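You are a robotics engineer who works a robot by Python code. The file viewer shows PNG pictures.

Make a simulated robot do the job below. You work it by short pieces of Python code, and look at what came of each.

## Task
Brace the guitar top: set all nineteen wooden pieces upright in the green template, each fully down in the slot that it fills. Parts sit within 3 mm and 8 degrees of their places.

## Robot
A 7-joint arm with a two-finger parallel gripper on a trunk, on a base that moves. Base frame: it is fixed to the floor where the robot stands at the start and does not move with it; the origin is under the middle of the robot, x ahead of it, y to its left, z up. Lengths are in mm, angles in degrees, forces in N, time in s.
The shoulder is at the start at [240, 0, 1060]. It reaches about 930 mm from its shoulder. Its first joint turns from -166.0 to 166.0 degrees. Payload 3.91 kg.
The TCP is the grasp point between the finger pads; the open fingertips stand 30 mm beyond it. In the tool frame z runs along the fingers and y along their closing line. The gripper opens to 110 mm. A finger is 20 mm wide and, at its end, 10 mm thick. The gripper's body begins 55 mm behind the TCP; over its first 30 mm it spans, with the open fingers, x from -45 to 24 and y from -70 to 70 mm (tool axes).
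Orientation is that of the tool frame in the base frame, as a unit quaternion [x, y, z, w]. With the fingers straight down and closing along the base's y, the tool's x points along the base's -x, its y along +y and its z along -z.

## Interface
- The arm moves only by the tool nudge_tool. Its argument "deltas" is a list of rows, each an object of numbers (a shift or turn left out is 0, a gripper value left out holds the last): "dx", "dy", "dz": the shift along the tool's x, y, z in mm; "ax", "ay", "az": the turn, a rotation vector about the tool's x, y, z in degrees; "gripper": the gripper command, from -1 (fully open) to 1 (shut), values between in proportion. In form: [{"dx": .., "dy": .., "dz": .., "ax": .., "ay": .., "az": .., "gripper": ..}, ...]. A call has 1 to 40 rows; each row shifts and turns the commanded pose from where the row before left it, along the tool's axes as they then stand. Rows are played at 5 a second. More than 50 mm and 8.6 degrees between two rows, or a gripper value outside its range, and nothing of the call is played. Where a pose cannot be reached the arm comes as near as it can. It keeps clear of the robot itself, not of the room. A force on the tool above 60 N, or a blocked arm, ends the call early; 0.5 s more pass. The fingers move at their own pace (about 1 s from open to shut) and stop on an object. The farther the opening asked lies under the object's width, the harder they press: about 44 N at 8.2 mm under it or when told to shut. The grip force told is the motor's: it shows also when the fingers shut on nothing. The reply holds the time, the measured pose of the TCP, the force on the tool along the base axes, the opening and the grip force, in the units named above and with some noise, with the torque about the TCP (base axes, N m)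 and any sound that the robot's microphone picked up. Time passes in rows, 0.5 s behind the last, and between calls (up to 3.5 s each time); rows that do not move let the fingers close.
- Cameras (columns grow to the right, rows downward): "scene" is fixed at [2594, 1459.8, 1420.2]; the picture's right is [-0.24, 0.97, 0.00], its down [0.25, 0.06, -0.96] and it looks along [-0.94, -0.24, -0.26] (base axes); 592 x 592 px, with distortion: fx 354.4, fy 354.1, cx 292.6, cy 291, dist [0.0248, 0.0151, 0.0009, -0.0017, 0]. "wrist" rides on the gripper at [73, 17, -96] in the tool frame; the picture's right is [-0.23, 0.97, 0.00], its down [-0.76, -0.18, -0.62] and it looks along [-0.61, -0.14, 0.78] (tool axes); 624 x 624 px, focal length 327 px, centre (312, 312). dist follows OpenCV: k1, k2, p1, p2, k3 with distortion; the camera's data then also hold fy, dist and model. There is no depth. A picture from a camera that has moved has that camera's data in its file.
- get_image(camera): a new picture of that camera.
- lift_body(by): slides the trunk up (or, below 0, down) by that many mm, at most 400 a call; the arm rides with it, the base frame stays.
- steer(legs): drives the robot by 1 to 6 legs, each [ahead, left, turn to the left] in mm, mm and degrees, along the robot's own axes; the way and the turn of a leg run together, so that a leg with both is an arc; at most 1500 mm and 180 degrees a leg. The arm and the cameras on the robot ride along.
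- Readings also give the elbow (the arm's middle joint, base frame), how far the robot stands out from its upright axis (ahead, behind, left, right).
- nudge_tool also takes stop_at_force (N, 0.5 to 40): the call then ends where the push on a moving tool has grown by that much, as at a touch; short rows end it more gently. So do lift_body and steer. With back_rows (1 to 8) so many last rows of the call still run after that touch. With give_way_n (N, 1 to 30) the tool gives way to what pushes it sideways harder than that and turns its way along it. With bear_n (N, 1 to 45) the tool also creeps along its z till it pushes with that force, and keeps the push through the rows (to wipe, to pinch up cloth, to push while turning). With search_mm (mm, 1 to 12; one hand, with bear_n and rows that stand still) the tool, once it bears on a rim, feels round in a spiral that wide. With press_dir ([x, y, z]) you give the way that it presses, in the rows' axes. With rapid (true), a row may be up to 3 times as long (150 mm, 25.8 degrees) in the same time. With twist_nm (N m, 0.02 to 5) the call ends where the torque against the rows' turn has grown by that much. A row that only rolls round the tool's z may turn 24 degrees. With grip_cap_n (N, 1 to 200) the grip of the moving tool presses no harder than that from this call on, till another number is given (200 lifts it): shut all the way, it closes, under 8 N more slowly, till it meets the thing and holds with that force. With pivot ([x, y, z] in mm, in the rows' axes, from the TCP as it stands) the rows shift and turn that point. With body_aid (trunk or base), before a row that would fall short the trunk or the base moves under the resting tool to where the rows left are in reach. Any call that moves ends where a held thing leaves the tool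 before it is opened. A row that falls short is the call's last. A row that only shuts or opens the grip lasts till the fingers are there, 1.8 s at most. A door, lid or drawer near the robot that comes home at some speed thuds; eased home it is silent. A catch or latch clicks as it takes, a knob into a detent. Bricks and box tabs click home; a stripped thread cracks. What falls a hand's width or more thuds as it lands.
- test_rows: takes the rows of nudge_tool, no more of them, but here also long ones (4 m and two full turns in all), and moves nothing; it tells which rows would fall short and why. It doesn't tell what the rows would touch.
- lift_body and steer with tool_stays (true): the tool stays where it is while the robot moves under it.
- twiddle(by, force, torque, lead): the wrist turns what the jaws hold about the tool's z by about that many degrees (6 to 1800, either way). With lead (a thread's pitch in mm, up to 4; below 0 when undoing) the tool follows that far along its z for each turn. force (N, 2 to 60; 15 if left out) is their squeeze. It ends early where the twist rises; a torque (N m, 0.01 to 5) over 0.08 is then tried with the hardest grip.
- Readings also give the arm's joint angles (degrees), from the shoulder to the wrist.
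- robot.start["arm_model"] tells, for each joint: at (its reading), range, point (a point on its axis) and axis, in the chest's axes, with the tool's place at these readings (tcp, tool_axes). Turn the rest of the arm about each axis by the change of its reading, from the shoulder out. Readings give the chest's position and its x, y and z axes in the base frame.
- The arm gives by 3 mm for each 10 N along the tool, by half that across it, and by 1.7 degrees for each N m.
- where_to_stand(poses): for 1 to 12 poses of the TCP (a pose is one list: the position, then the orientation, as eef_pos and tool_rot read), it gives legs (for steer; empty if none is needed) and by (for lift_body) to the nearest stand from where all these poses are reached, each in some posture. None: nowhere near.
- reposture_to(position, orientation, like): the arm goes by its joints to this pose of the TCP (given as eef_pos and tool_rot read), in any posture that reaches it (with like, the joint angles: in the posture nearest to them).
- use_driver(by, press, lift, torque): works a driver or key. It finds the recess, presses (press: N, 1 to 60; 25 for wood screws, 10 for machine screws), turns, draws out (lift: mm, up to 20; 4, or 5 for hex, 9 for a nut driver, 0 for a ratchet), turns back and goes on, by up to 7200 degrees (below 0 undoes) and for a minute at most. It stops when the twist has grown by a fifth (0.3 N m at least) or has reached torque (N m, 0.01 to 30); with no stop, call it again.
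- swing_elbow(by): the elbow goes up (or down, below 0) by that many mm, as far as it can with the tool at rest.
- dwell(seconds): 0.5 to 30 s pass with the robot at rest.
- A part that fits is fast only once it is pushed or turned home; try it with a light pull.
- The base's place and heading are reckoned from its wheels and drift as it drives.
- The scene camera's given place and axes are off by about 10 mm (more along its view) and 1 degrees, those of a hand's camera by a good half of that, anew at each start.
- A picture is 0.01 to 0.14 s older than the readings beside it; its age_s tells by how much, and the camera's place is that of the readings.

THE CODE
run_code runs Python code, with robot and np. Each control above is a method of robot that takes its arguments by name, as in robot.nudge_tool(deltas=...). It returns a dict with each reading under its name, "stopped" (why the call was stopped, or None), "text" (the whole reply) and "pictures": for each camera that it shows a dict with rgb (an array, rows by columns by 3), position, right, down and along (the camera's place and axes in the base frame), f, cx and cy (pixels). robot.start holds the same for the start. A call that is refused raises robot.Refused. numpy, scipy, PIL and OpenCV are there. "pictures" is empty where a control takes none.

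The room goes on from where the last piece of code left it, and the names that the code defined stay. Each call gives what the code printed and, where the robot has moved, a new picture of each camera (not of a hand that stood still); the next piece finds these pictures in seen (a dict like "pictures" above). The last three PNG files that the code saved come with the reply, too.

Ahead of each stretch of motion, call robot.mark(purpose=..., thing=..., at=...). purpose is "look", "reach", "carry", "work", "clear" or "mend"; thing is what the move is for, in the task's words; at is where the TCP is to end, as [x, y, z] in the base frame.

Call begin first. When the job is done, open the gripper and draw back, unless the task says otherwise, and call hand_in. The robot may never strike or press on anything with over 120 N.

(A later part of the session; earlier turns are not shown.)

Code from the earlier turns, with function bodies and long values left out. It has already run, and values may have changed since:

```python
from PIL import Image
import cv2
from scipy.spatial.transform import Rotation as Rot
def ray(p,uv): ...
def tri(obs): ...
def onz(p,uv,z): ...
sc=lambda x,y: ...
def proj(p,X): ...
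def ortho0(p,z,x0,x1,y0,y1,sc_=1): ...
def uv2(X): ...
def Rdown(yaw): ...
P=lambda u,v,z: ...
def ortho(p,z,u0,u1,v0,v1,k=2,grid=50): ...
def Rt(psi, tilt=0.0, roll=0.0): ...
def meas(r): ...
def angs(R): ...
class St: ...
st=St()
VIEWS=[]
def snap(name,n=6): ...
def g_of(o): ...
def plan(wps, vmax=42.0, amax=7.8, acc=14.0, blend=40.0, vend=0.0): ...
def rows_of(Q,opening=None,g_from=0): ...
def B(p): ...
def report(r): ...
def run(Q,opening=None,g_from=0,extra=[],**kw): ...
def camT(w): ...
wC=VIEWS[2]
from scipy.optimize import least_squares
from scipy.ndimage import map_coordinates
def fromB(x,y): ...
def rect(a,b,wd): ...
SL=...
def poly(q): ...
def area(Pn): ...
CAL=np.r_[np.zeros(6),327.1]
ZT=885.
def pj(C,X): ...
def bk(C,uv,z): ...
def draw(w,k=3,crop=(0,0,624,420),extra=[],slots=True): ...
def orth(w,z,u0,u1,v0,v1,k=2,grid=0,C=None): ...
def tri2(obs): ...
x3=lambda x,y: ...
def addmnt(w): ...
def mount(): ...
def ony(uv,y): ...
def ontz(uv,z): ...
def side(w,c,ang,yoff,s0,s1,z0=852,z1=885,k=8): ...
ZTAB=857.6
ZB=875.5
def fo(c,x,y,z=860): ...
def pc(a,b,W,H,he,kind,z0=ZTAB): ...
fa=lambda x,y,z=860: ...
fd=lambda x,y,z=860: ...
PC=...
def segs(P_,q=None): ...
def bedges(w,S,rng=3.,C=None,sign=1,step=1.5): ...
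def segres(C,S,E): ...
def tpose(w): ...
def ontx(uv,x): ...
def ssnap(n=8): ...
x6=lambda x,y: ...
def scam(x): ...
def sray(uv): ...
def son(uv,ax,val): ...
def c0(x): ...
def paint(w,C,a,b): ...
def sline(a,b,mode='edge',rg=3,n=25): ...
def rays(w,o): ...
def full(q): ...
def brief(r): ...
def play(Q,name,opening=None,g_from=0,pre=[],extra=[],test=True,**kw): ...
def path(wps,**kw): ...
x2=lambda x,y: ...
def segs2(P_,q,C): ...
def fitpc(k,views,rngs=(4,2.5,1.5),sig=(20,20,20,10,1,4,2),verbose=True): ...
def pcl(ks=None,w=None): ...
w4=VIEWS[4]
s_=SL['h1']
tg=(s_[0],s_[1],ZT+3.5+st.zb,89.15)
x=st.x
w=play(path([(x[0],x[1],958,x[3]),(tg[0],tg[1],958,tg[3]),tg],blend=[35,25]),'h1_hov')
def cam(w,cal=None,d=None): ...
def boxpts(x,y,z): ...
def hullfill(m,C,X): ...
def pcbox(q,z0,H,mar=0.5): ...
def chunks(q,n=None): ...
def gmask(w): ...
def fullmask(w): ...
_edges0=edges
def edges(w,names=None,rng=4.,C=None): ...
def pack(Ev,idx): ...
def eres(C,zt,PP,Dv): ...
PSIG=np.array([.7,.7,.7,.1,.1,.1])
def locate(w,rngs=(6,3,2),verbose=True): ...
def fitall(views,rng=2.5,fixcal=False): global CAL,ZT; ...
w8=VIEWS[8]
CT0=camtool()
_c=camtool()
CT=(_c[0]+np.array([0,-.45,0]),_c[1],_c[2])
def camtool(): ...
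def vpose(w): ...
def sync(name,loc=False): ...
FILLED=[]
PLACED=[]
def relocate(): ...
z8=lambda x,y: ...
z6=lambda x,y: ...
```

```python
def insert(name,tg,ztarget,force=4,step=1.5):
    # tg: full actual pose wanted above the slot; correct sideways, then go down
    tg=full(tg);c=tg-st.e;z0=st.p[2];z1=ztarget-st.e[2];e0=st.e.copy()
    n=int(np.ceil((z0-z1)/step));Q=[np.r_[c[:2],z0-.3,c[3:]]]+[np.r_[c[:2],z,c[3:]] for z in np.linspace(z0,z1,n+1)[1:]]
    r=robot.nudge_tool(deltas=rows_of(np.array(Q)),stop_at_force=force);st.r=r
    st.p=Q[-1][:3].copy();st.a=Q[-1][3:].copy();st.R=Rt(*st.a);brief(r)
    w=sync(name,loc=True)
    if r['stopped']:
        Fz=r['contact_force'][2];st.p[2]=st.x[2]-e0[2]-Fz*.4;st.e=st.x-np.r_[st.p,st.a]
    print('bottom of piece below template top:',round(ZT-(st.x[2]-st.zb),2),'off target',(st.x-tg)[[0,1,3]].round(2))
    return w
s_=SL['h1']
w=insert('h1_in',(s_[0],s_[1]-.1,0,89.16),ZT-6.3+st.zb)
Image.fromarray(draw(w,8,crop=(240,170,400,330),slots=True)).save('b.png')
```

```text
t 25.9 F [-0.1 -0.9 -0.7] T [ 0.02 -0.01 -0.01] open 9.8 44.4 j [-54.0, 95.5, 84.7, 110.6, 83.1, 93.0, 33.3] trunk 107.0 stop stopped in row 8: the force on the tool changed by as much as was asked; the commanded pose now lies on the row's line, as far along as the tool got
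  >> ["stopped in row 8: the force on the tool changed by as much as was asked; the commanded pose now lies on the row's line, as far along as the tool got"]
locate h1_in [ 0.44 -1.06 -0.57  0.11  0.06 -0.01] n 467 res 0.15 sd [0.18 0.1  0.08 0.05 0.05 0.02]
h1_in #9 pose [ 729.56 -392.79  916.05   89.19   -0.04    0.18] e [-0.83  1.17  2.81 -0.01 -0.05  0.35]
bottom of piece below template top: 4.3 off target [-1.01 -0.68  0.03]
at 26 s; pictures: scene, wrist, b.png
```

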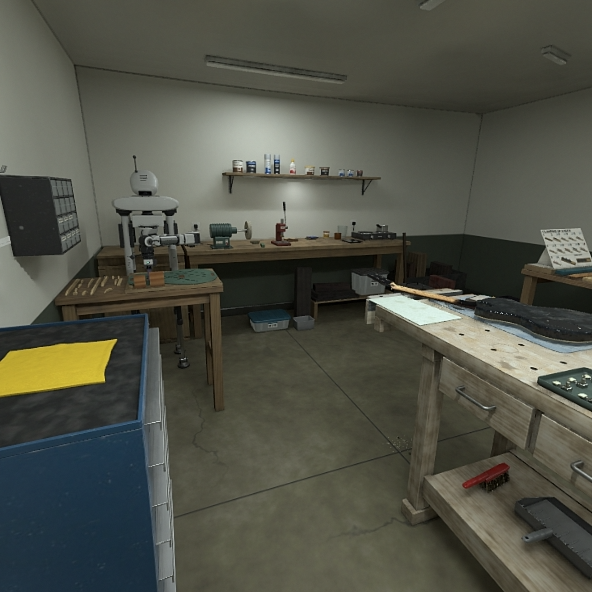

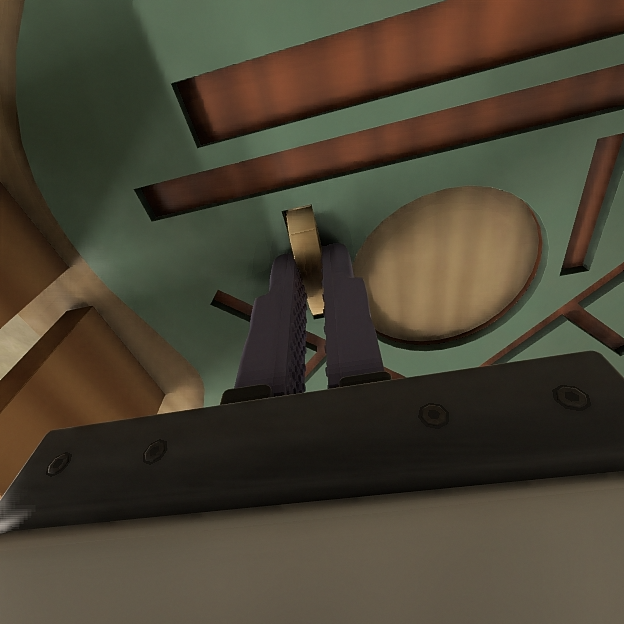

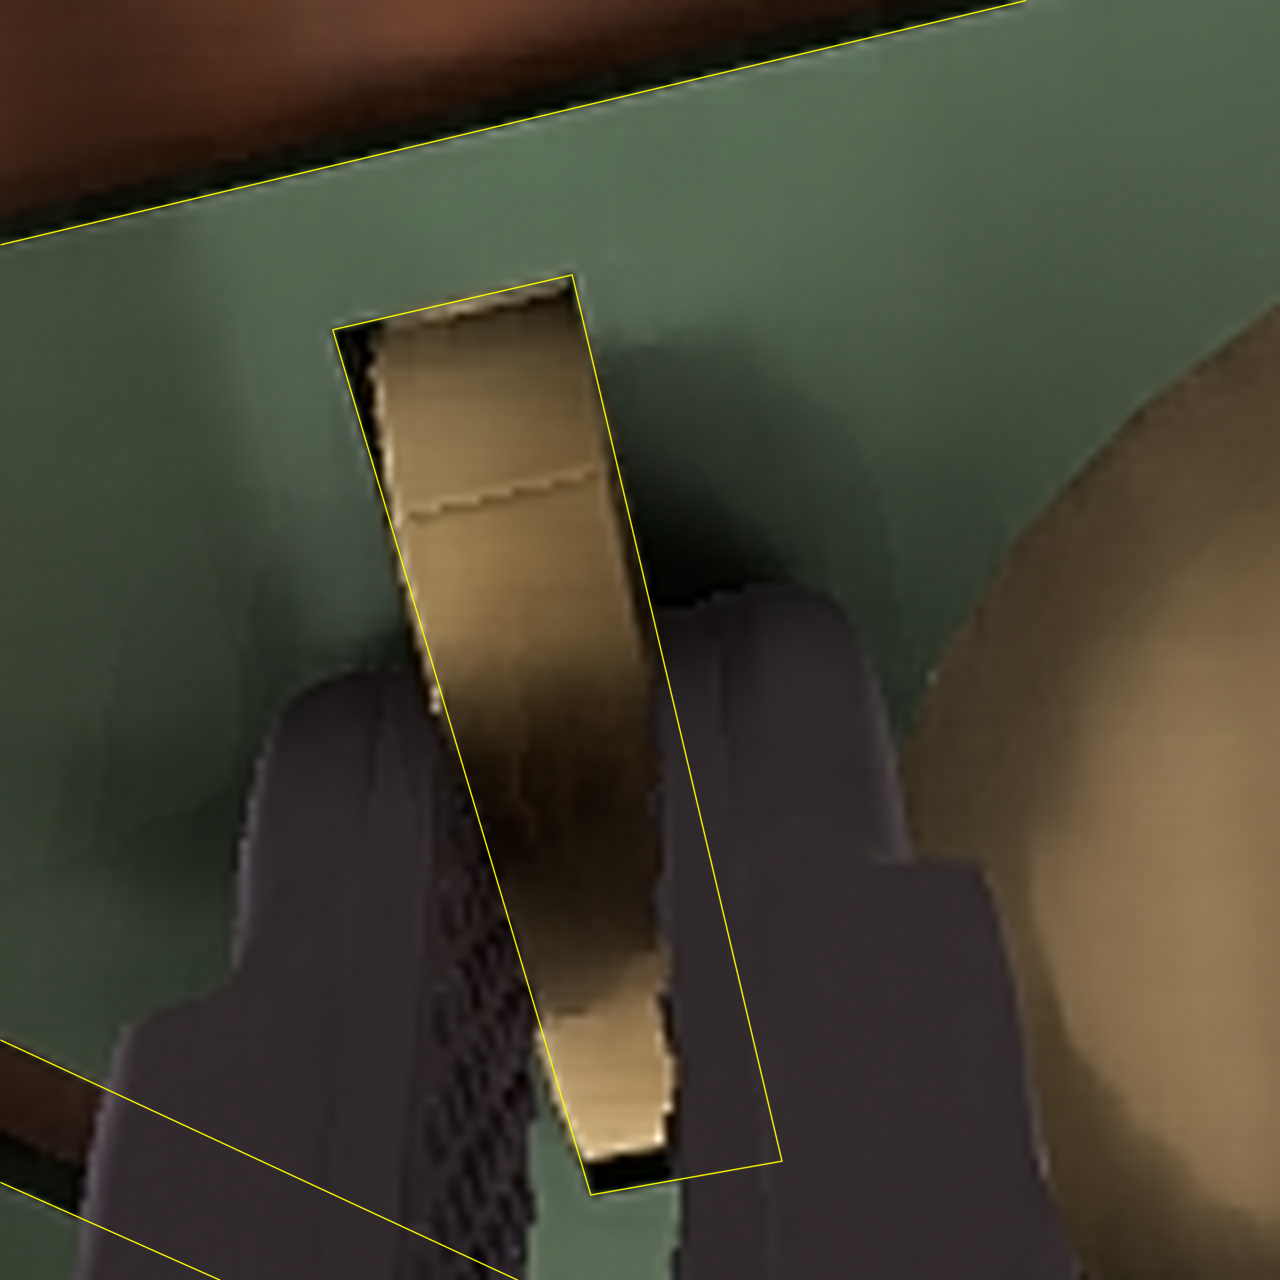

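```python
def onplane(C,uv,p0,n):
    c,M,f=C;d=M@np.r_[(np.array(uv)-311.5)/f,1];return c+d*((np.array(p0)-c)@n)/(d@n)
# depth from the lit wall of slot h2 in the last pictures
for w in (VIEWS[8],VIEWS[9]):
    Pn=poly(SL['h2']);C=cam(w);i=np.argsort(Pn[:,0])[:2];a,b=Pn[i];im=w['rgb'].astype(float);zs=np.arange(2,-9,-.1);pr=[]
    for t in np.linspace(.3,.7,15):
        uv=pj(C,np.c_[np.tile(a+(b-a)*t,(len(zs),1)),ZT+zs]);pr.append(map_coordinates(im[...,0]-im[...,1],[uv[:,1],uv[:,0]],order=1))
    pr=np.mean(pr,0);print(dict(zip(zs[::5].round(1).tolist(),pr[::5].round().tolist())))
def dirv(a): return np.array([np.cos(np.radians(a)),np.sin(np.radians(a))])
XOF=dict(f1='X1',f2='X1',s2='X1',f3='X2',f4='X2',s1='X2',t1='X2',t2='X2')
for k,x in XOF.items():
    q=SL[k];e=dirv(q[2]);end=q[:2]+e*q[3]/2;X=SL[x];n=dirv(X[2]+90);d=((end-X[:2])@n)/(e@n)
    print(k,'closed end to X centre line',round(d,2),'to far wall',round(d+X[4]/2,2),'along X',round((end-e*d-X[:2])@dirv(X[2]),1))
```

```text
{2.0: -16.0, 1.5: -16.0, 1.0: -16.0, 0.5: -15.0, -0.0: -14.0, -0.5: -12.0, -1.0: -11.0, -1.5: -10.0, -2.0: -9.0, -2.5: -8.0, -3.0: -8.0, -3.5: -7.0, -4.0: -4.0, -4.5: 5.0, -5.0: 17.0, -5.5: 26.0, -6.0: 30.0, -6.5: 32.0, -7.0: 34.0, -7.5: 36.0, -8.0: 38.0, -8.5: 39.0}
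{2.0: -13.0, 1.5: -14.0, 1.0: -14.0, 0.5: -13.0, -0.0: -12.0, -0.5: -11.0, -1.0: -10.0, -1.5: -9.0, -2.0: -8.0, -2.5: -8.0, -3.0: -7.0, -3.5: -7.0, -4.0: -4.0, -4.5: 4.0, -5.0: 16.0, -5.5: 24.0, -6.0: 28.0, -6.5: 30.0, -7.0: 32.0, -7.5: 34.0, -8.0: 36.0, -8.5: 37.0}
f1 closed end to X centre line 70.1 to far wall 75.21 along X 122.4
f2 closed end to X centre line 88.1 to far wall 93.2 along X 57.5
s2 closed end to X centre line 54.08 to far wall 59.19 along X -117.6
f3 closed end to X centre line 69.86 to far wall 74.96 along X -110.0
f4 closed end to X centre line 87.88 to far wall 92.98 along X -45.0
s1 closed end to X centre line 54.03 to far wall 59.13 along X 130.2
t1 closed end to X centre line 126.09 to far wall 131.19 along X -140.1
t2 closed end to X centre line 195.36 to far wall 200.46 along X -70.0
at 26 s; pictures: none, as the robot has not moved
```

```python
def target(k):
    q=SL[k]
    if k in XOF:
        e=dirv(q[2]);end=q[:2]+e*q[3]/2;X=SL[XOF[k]];n=dirv(X[2]+90);d=((end-X[:2])@n)/(e@n)+X[4]/2
        return np.r_[end-e*d/2,q[2],d,q[4]]
    return q.copy()
def release(slot,opening,thing):
    t=target(slot) if slot!='bridge' else np.r_[676.2,-212.5,-.85,100,37]
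    FILLED.append(slot);PLACED.append((np.r_[t[:3],t[3]-1,t[4]-1],st.held['H']));st.held=None
    robot.mark(purpose='clear',thing=thing,at=B(st.x[:3]+[0,0,22]))
    Q=np.array([np.r_[st.p+[0,0,dz],st.a] for dz in (3,10,22)])
    r=robot.nudge_tool(deltas=[{'gripper':g_of(opening)}]+rows_of(Q));st.r=r
    st.p=Q[-1][:3].copy();brief(r);return sync(slot+'_rel',loc=True)
def leave(slot,opening):
    t=target(slot) if slot!='bridge' else np.r_[676.2,-212.5,-.85,100,37]
    FILLED.append(slot);PLACED.append((np.r_[t[:3],t[3]-1,t[4]-1],st.held['H']));st.held=None
    return [{'gripper':g_of(opening)}]
E0=np.array([-.4,1.,.9,0,0,0])
def to_piece(k,thing,psi0=180,tips=7.4,ztr=955,hover=22,opening=None,along=0.,tilt=0,roll=0,pre=[],via=[]):
    q=PC[k]['q'];c=q[:2]+dirv(q[2])*along;zg=PC[k]['z0']+30+tips;psi=psi0+q[2];x=st.x
    st.gr=dict(k=k,psi0=psi0,tips=tips,along=along,thing=thing)
    robot.mark(purpose='reach',thing=thing,at=B((c[0],c[1],zg)))
    Q=path([(x[0],x[1],ztr,*x[3:])]+via+[(c[0],c[1],ztr,psi,tilt,roll),(c[0],c[1],zg+hover,psi,tilt,roll)],blend=[25]+[50]*len(via)+[25],acc=12)
    return play(Q,k+'_hov',opening=opening,g_from=4,pre=pre,extra=[{}])
w=release('h1',18,'short sound-hole brace')
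Image.fromarray(draw(w,8,crop=(240,140,400,300),slots=True)).save('b.png')
w=to_piece('fLa','long finger brace')
print(PC['fLa']['q'].round(2));fitpc('fLa',[w],sig=(20,20,20,.2,.2,.3,.2))
Image.fromarray(draw(w,3,extra=pcl([k for k in PC if k!='ha']),slots=True)).save('a.png')
```

```text
t 27.6 F [-0.4  0.9 -1.5] T [-0.03  0.01  0.03] open 17.3 0.0 j [-53.9, 97.1, 82.5, 109.9, 80.9, 94.5, 33.6] trunk 107.0 stop None
locate h1_rel [-0.85  0.39 -0.66  0.   -0.04  0.09] n 605 res 0.14 sd [0.17 0.09 0.09 0.04 0.05 0.02]
h1_rel #10 pose [ 729.44 -392.67  937.99   89.2    -0.06    0.17] e [-0.94  1.29  0.47 -0.   -0.07  0.34]
t 30.6 F [-0.6 -0.3 -0.8] T [0.   0.   0.03] open 17.3 0.1 j [-17.4, 100.2, 93.0, 79.7, 79.5, 88.7, -38.1] trunk 107.0 stop None
fLa_hov #11 pose [ 813.2  -610.3   916.82  155.7     0.36   -0.09] e [-0.42 -0.17  0.29 -0.06  0.29  0.25]
[ 812.67 -608.83  -24.25   92.05    6.86   13.34    2.52]
fLa [ 811.32 -609.09  -24.47   91.69    6.78   13.4     1.98] [58] 0.17
at 31 s; pictures: scene, wrist, b.png, a.png
```

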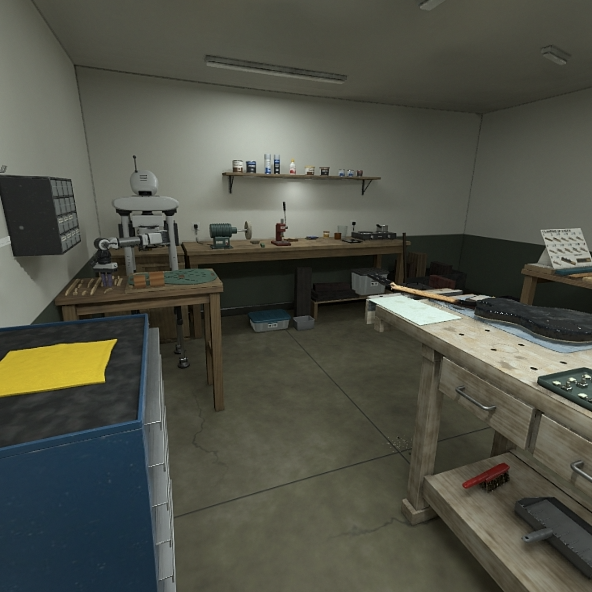

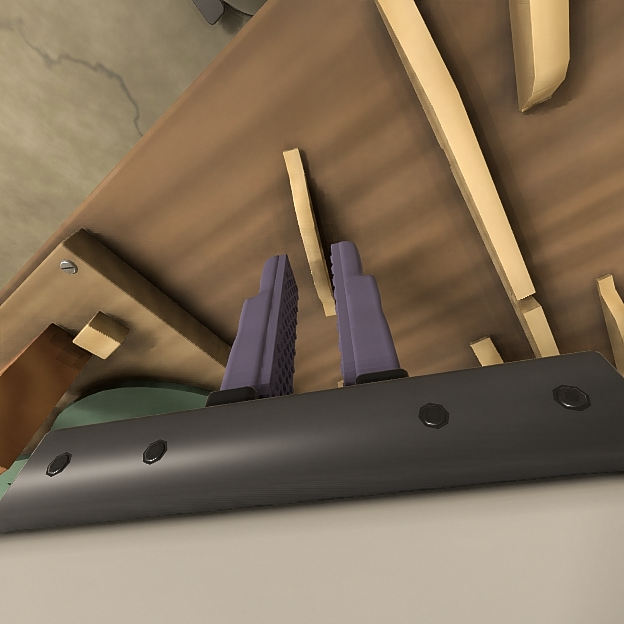

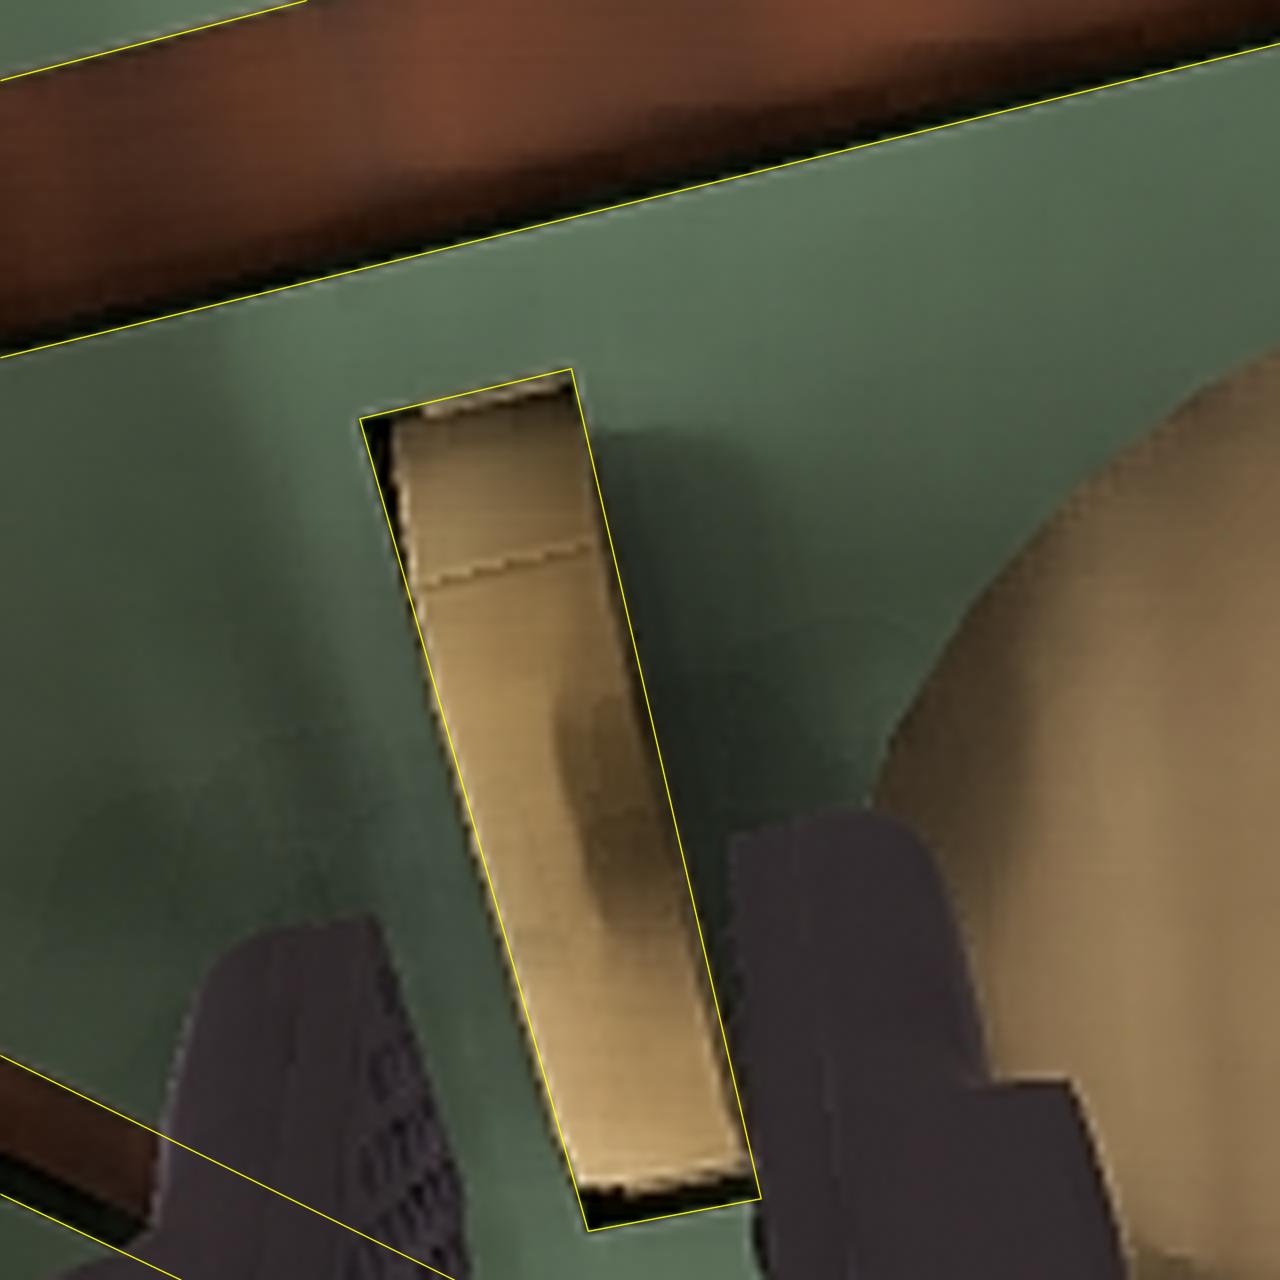

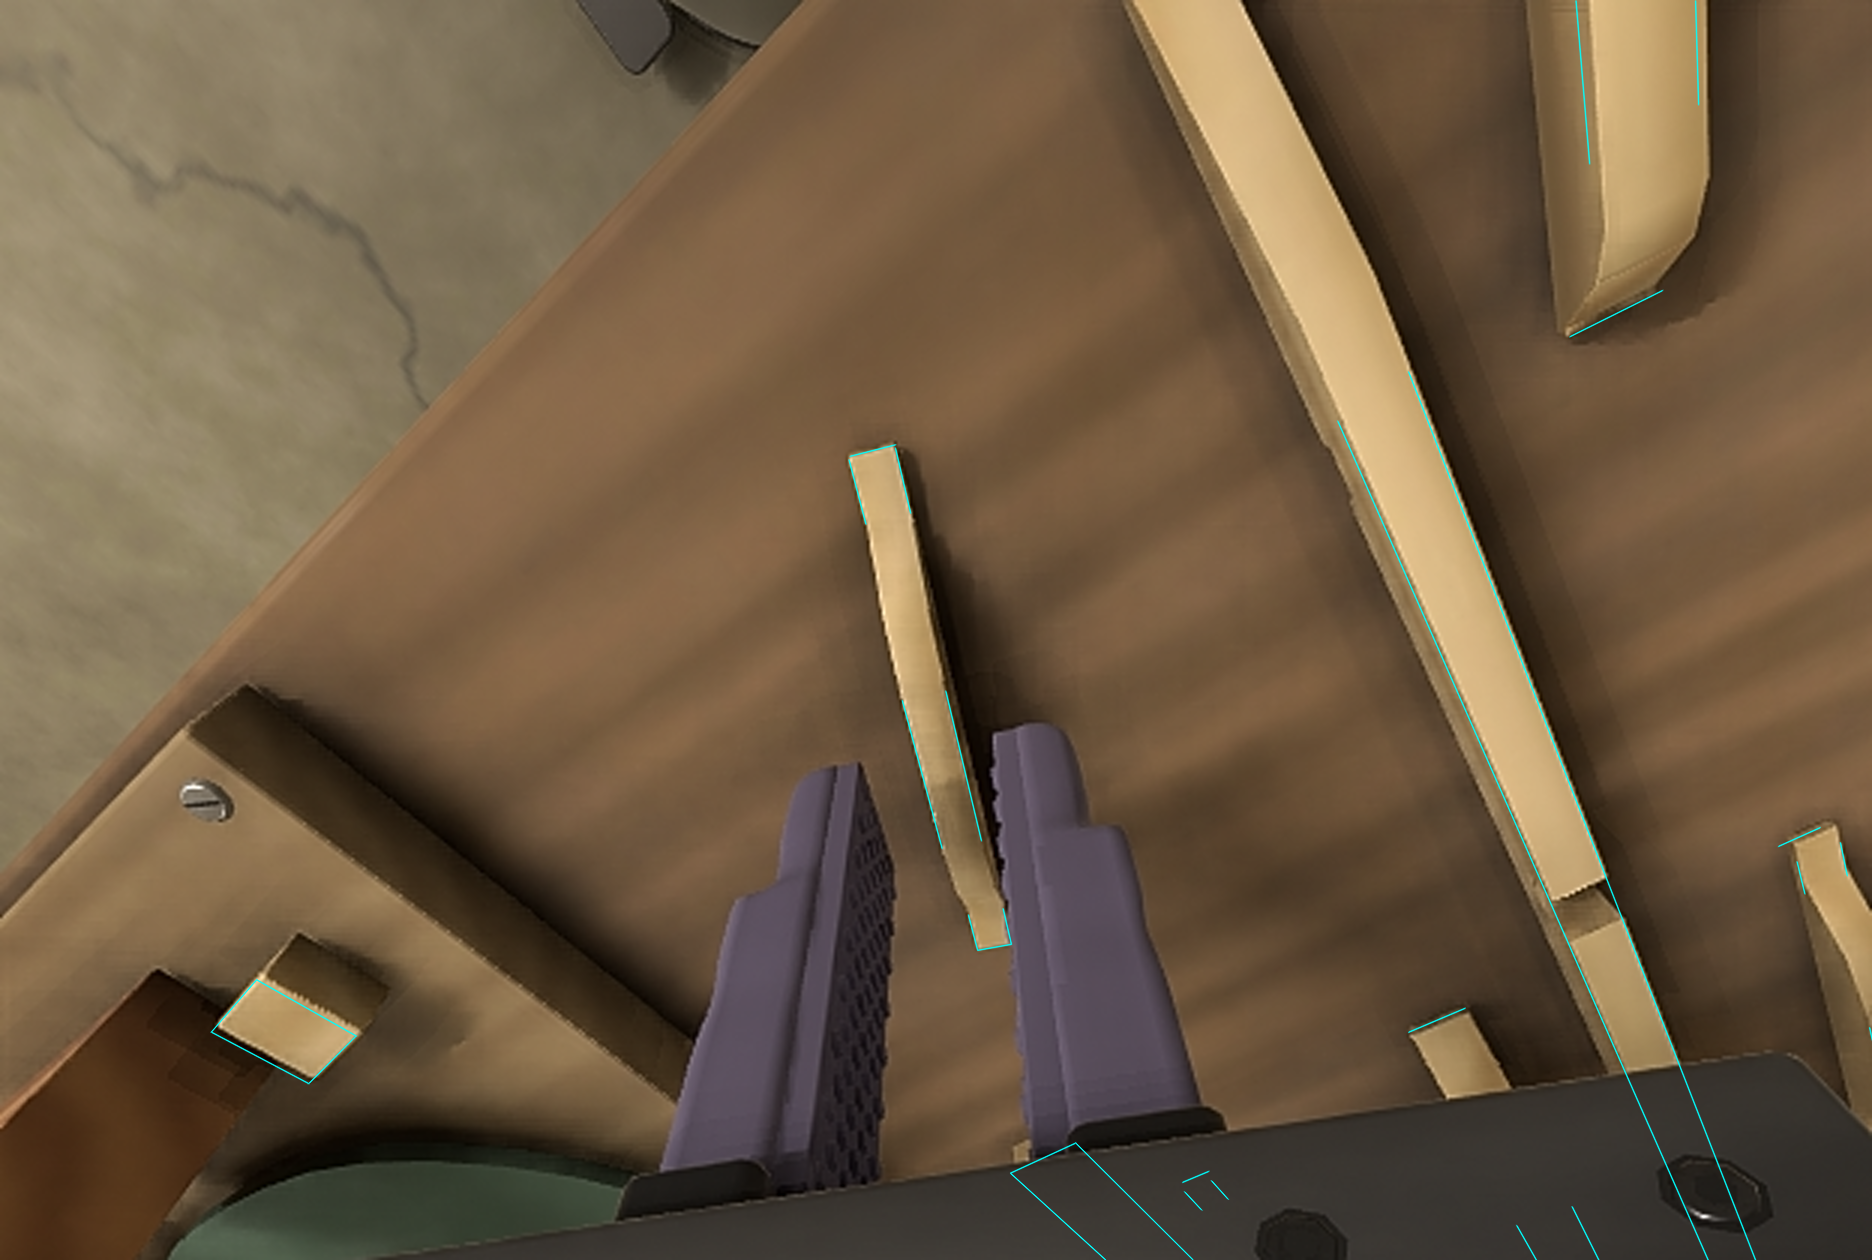

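```python
def grab(tilt=0,roll=0,dv=0.):
    G=st.gr;P_=PC[G['k']];q=P_['q'];c=q[:2]+dirv(q[2])*G['along']+dirv(q[2]+90)*dv;g=full((c[0],c[1],P_['z0']+30+G['tips'],G['psi0']+q[2],tilt,roll))
    robot.mark(purpose='reach',thing=G['thing'],at=B(g))
    c=g-st.e;z0=st.p[2];n=int(np.ceil((z0-c[2])/4.8))
    Q=np.array([np.r_[c[:2],z,c[3:]] for z in np.linspace(z0,c[2],n+1)[1:]])
    w=play(Q,G['k']+'_grip',extra=[{},{'gripper':1}],stop_at_force=6)
    st.zb=st.x[2]-P_['z0'];st.held=dict(k=G['k'],dx=-G['along'] if G['psi0']==180 else G['along'],dy=0.,dpsi=0.,L=q[3],W=q[4],H=q[5],he=q[6],zb=st.zb,kind=P_['kind'])
    return w
def hsegs(h,x):  # edges of the held piece in tool axes; x=(dx,dy,dpsi,zb)
    P_=dict(kind=h['kind'],z0=0.,q=np.array([0,0,0,h['L'],h['W'],h['H'],h['he']]));S=segs(P_)
    S=S@Rot.from_euler('z',x[2],degrees=True).as_matrix().T;S[:,:,2]*=-1;S[:,:2]+=np.array([x[0],x[1],x[3]]);return S
def hfit(w=None,sig=(3,.5,.5,.5),rngs=(4,2,1.2),keep=True):
    w=w or st.w;h=st.held;x0=np.array([h['dx'],h['dy'],h['dpsi'],h['zb']]);x=x0.copy()
    for rg in rngs:
        E=bedges(w,hsegs(h,x),rg,C=CT,step=1.)
        sol=least_squares(lambda x:np.r_[segres(CT,hsegs(h,x),E),(x-x0)/np.array(sig)*.6],x,loss='soft_l1',f_scale=.3);x=sol.x
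    print('held',x.round(2),np.bincount(E[:,0].astype(int)),round(float(np.median(abs(sol.fun))*1.48),2))
    if keep: h['dx'],h['dy'],h['dpsi']=x[:3]
    return x
def hdraw(w=None,k=6,crop=(220,100,420,340),x=None,slots=True):
    w=w or st.w;h=st.held;x=np.array([h['dx'],h['dy'],h['dpsi'],h['zb']]) if x is None else x
    c,M,f=cam(w);R=M@CT[1].T;p=c-R@CT[0]
    return draw(w,k,crop,extra=[(s_[:2]@R.T+p,(0,255,255)) for s_ in hsegs(h,x)],slots=slots)
w=grab();x=hfit()
Image.fromarray(hdraw(x=x)).save('a.png')
```

```text
t 32.7 F [0.2 0.2 0.1] T [ 0.02 -0.01  0.05] open 5.6 43.9 j [-17.7, 98.7, 94.3, 80.6, 80.5, 87.3, -38.5] trunk 107.0 stop None
  >> ['mean force: [-0.27, 0.11, -0.2]']
fLa_grip #12 pose [ 811.47 -607.51  894.67  155.69   -0.16   -0.14] e [-0.27  1.4  -0.04  0.11  0.13  0.1 ]
held [ 1.45 -0.39 -0.3  36.94] [6 2 9 0 0 0 9] 0.28
at 33 s; pictures: scene, wrist, a.png
```

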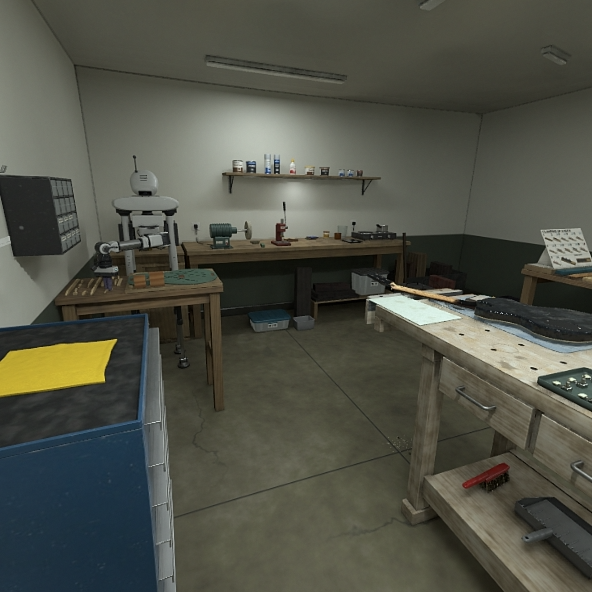

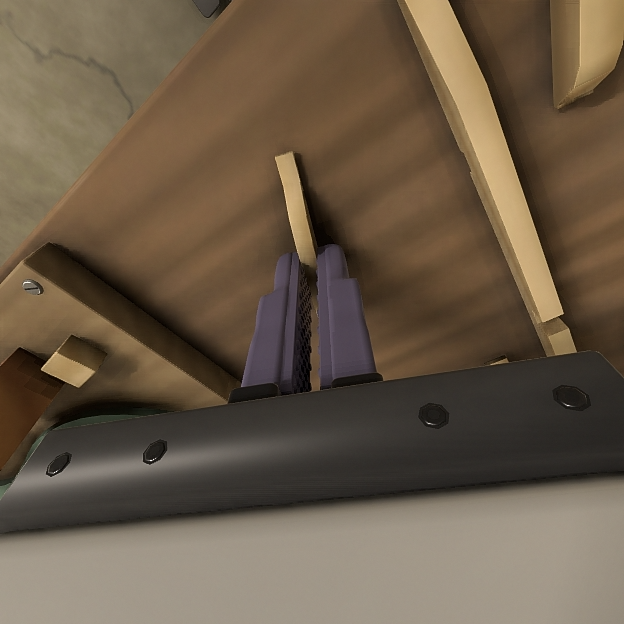

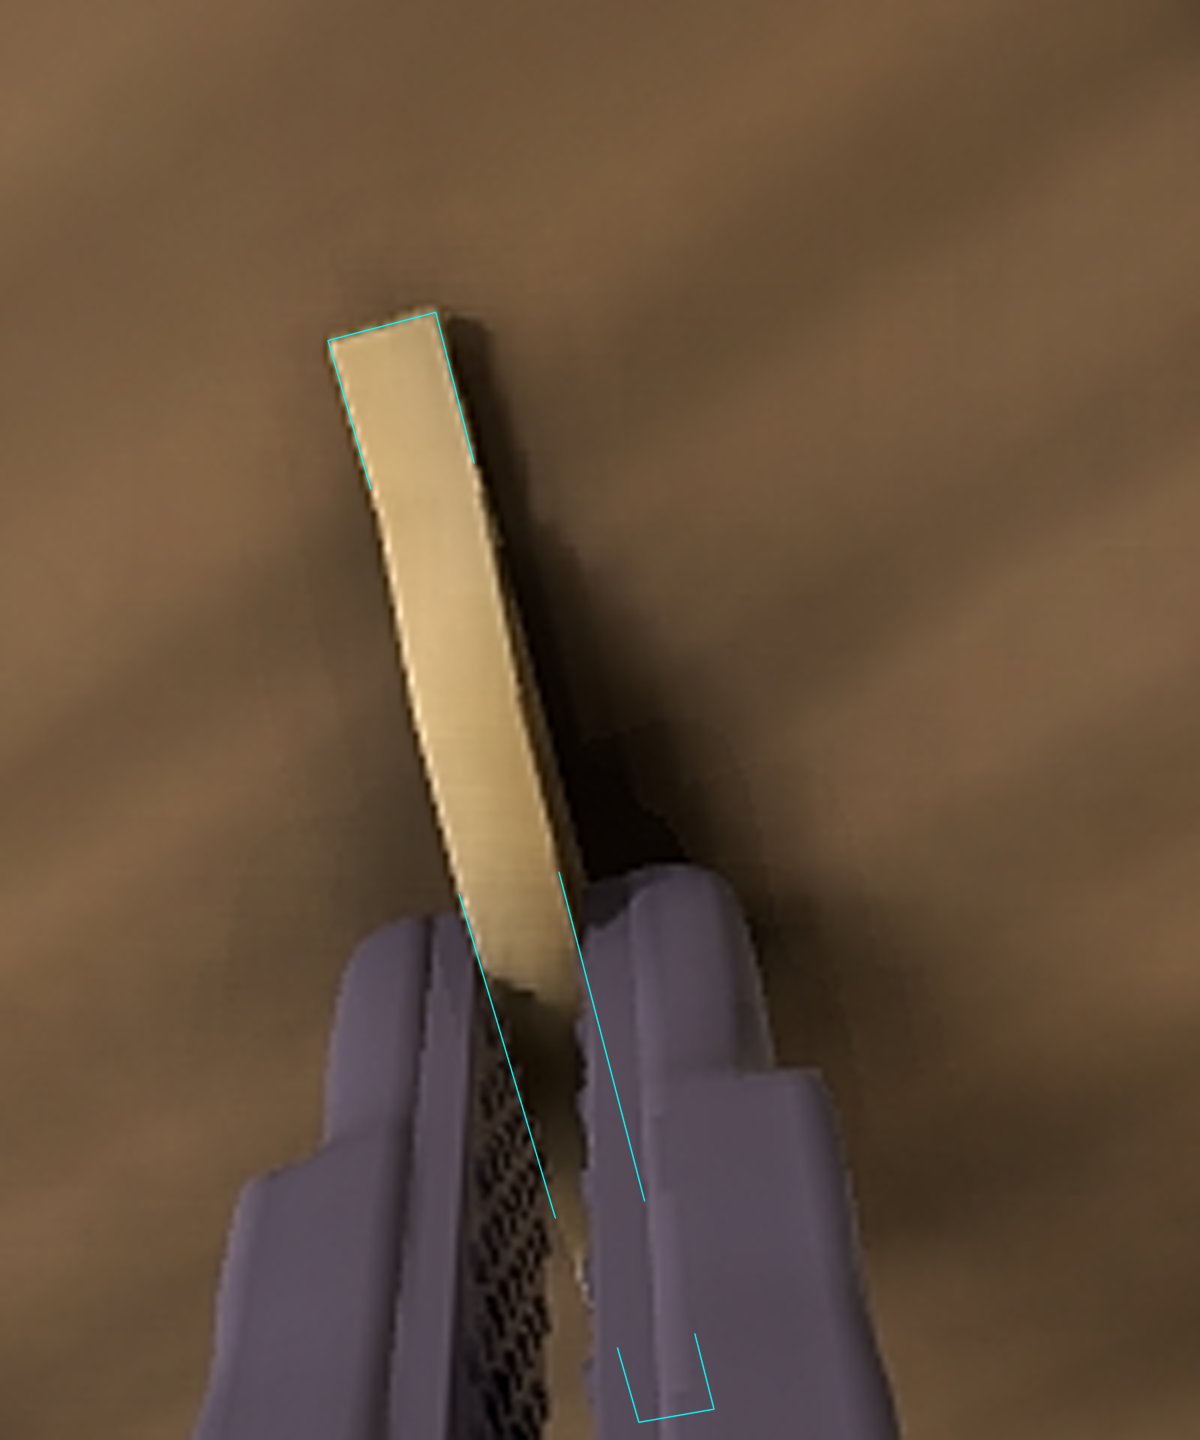

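```python
x4=lambda x,y:((x+.5)/4-.5,(y+.5)/4-.5)
CC=cam(wC)
def upto(C,b,uv):
    zs=np.arange(880,1000,.2);d=np.linalg.norm(pj(C,np.c_[np.tile(b[:2],(len(zs),1)),zs])-uv,axis=1);return zs[np.argmin(d)],d.min()
for nm,bs,ts in (('neck',[(650,322),(757,647)],[(475,353),(640,751),(314,376),(500,770)]),('tail',[(778,756),(881,1046)],[(641,912),None,(560,921)])):
    b=[bk(CC,x4(*q),ZB) for q in bs];h=[upto(CC,b_,x4(*t)) for b_,t in zip(b,ts) if t];print(nm,np.round(b,1),h,[bk(CC,x4(*t),h[0][0]).round(1) for t in ts if t])
def toolfor(slot,psi_near):
    t=target(slot);h=st.held;ang=t[2]+180*np.round((psi_near-t[2])/180);psi=ang+h['dpsi']
    R=Rt(psi);return np.r_[t[:2]-R.apply([h['dx'],h['dy'],0])[:2],ZT+3.5+h['zb'],psi,0,0]
def to_slot(slot,psi_near,via=[],ztr=958,gap=3.5,b0=30):
    tg=toolfor(slot,psi_near);tg[2]+=gap-3.5;x=st.x;st.sl=(slot,psi_near)
    robot.mark(purpose='carry',thing=st.gr['thing'],at=B((tg[0],tg[1],ZT-4.7+st.zb)))
    Q=path([(x[0],x[1],ztr,*x[3:])]+via+[(tg[0],tg[1],ztr,*tg[3:]),tg],blend=[b0]+[60]*len(via)+[22],acc=11)
    rows=rows_of(Q)+[{}]
    t=robot.test_rows(deltas=rows)['text']
    if 'every row is in reach' not in t: raise RuntimeError(t)
    r=robot.nudge_tool(deltas=rows);st.r=r;st.p=Q[-1][:3].copy();st.a=Q[-1][3:].copy();st.R=Rt(*st.a);brief(r)
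    w=sync(slot+'_hov',loc=True);print('wanted',tg.round(2));return w
w=to_slot('f2',134,via=[(755,-500,958,150)])
for i in range(2):
    st.r=robot.dwell(seconds=.5);w=sync('f2_dw',loc=True)
x=hfit();print(toolfor(*st.sl).round(2))
Image.fromarray(hdraw(x=x)).save('a.png');Image.fromarray(draw(w,2)).save('b.png')
```

```text
neck [[ 842.9 -472.8  875.5]
 [ 844.1 -415.7  875.5]] [(np.float64(945.800000000015), np.float64(0.36887425948492497)), (np.float64(944.0000000000146), np.float64(0.13288576840539168))] [array([ 842.8, -473. ,  945.8]), array([ 843.1, -416.1,  945.8]), array([ 867.5, -473.7,  945.8]), array([ 868.5, -416.4,  945.8])]
tail [[ 847.9 -393.1  875.5]
 [ 848.1 -318.3  875.5]] [(np.float64(959.200000000018), np.float64(0.3101669858969261))] [array([ 848. , -393.2,  959.2]), array([ 862.8, -393.6,  959.2])]
t 36.1 F [0.  0.  0.8] T [ 0.    0.02 -0.02] open 5.6 43.8 j [-64.5, 96.9, 86.1, 98.5, 82.4, 92.8, 11.3] trunk 107.0 stop None
locate f2_hov [ 0.26  0.98 -0.04  0.06  0.06 -0.05] n 456 res 0.22 sd [0.11 0.23 0.11 0.07 0.04 0.04]
f2_hov #13 pose [ 767.89 -246.6   923.89  133.92    0.12   -0.11] e [ 0.22  1.09  0.22  0.14  0.24 -0.  ]
wanted [ 767.4  -246.29  923.63  133.89    0.      0.  ]
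locate f2_dw [ 0.33  0.98 -0.12  0.07  0.05 -0.03] n 456 res 0.22 sd [0.11 0.23 0.11 0.07 0.04 0.04]
f2_dw #14 pose [ 767.96 -246.66  923.77  133.95    0.15   -0.1 ] e [0.3  1.04 0.11 0.17 0.28 0.01]
locate f2_dw [ 0.28  1.04 -0.13  0.06  0.04 -0.04] n 456 res 0.22 sd [0.11 0.23 0.11 0.07 0.04 0.04]
f2_dw #15 pose [ 768.   -246.66  923.86  133.95    0.15   -0.09] e [0.34 1.03 0.2  0.17 0.28 0.01]
held [ 1.84 -0.34 -0.2  37.01] [6 2 9 0 0 0 9] 0.17
[ 767.16 -245.98  923.63  133.99    0.      0.  ]
at 37 s; pictures: scene, wrist, a.png, b.png
```

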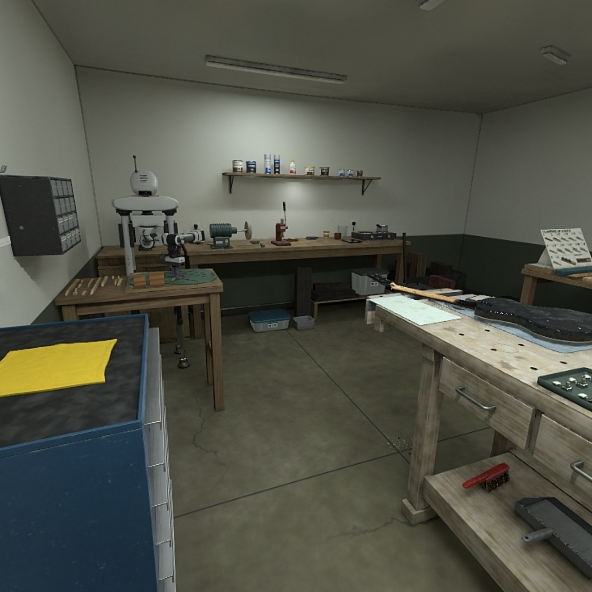

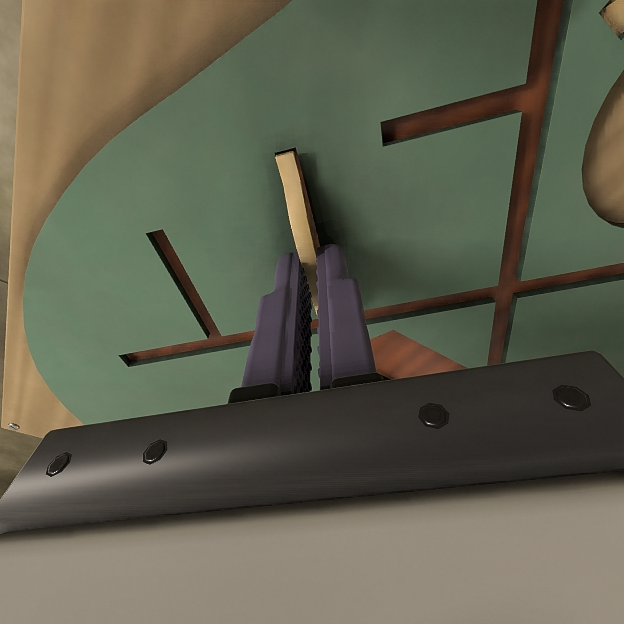

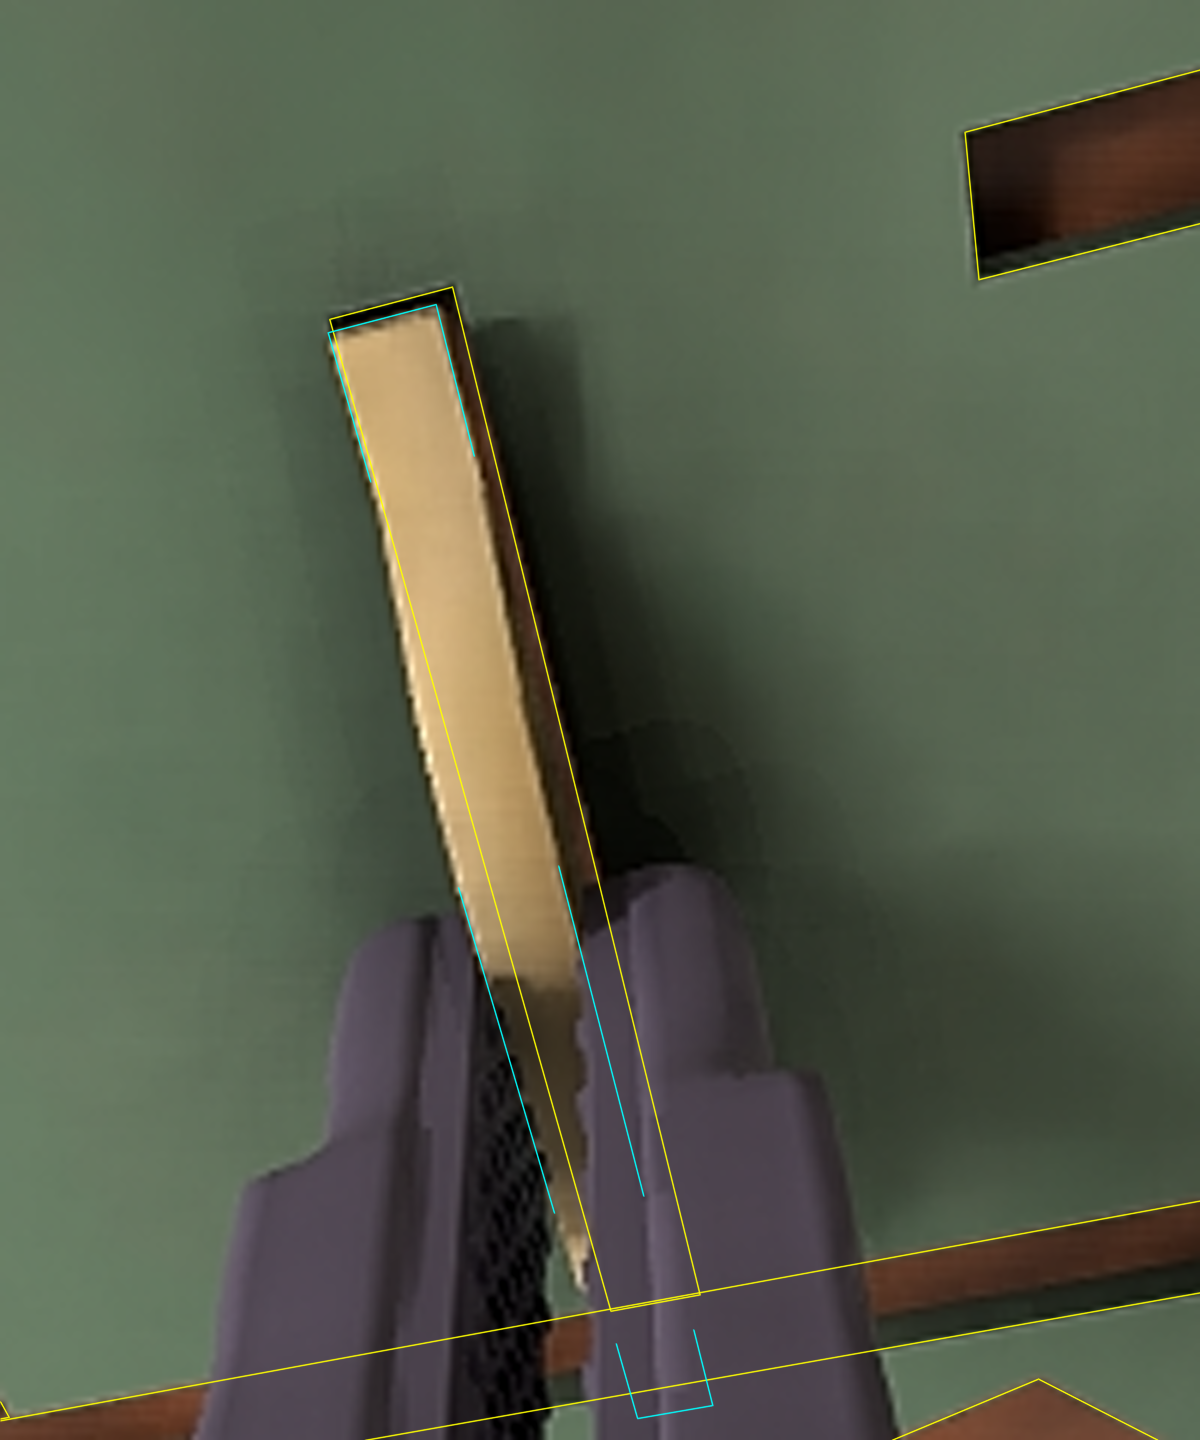

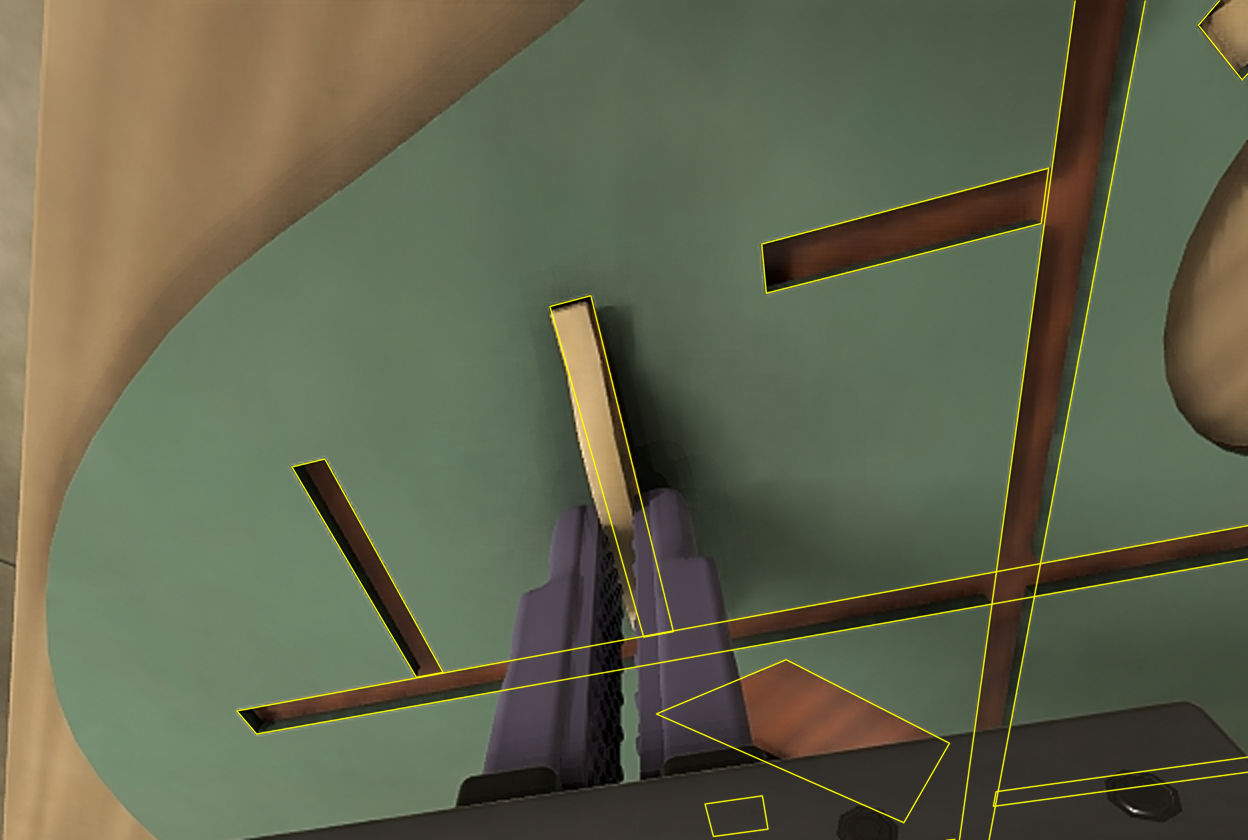

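```python
st.held['dx']=1.45
def put(force=4,deep=6.6):
    tg=toolfor(*st.sl);tg[4:]=st.x[4:] if abs(st.x[4:]-tg[4:]).max()<.25 else tg[4:]
    print('correction',(tg-st.x).round(2)[[0,1,3,4,5]])
    return insert(st.sl[0]+'_in',tg,ZT-deep+st.zb,force=force)
w=put()
Image.fromarray(hdraw()).save('a.png')
```

```text
correction [-0.57  0.4   0.03  0.    0.  ]
t 38.8 F [ 0.7 -0.4  0.8] T [ 0.06  0.   -0.02] open 5.6 44.2 j [-64.8, 96.7, 86.3, 98.8, 82.6, 92.6, 11.2] trunk 106.0 stop stopped in row 6: the force on the tool changed by as much as was asked; the commanded pose now lies on the row's line, as far along as the tool got
  >> ["stopped in row 6: the force on the tool changed by as much as was asked; the commanded pose now lies on the row's line, as far along as the tool got"]
locate f2_in [-0.06  0.81 -1.1   0.05 -0.05  0.  ] n 450 res 0.23 sd [0.11 0.21 0.11 0.06 0.04 0.03]
f2_in #16 pose [ 766.43 -246.09  921.24  133.95    0.11   -0.09] e [-0.66  1.2   7.91  0.14  0.24  0.02]
bottom of piece below template top: -1.11 off target [-0.99  0.17 -0.04]
at 39 s; pictures: scene, wrist, a.png
```

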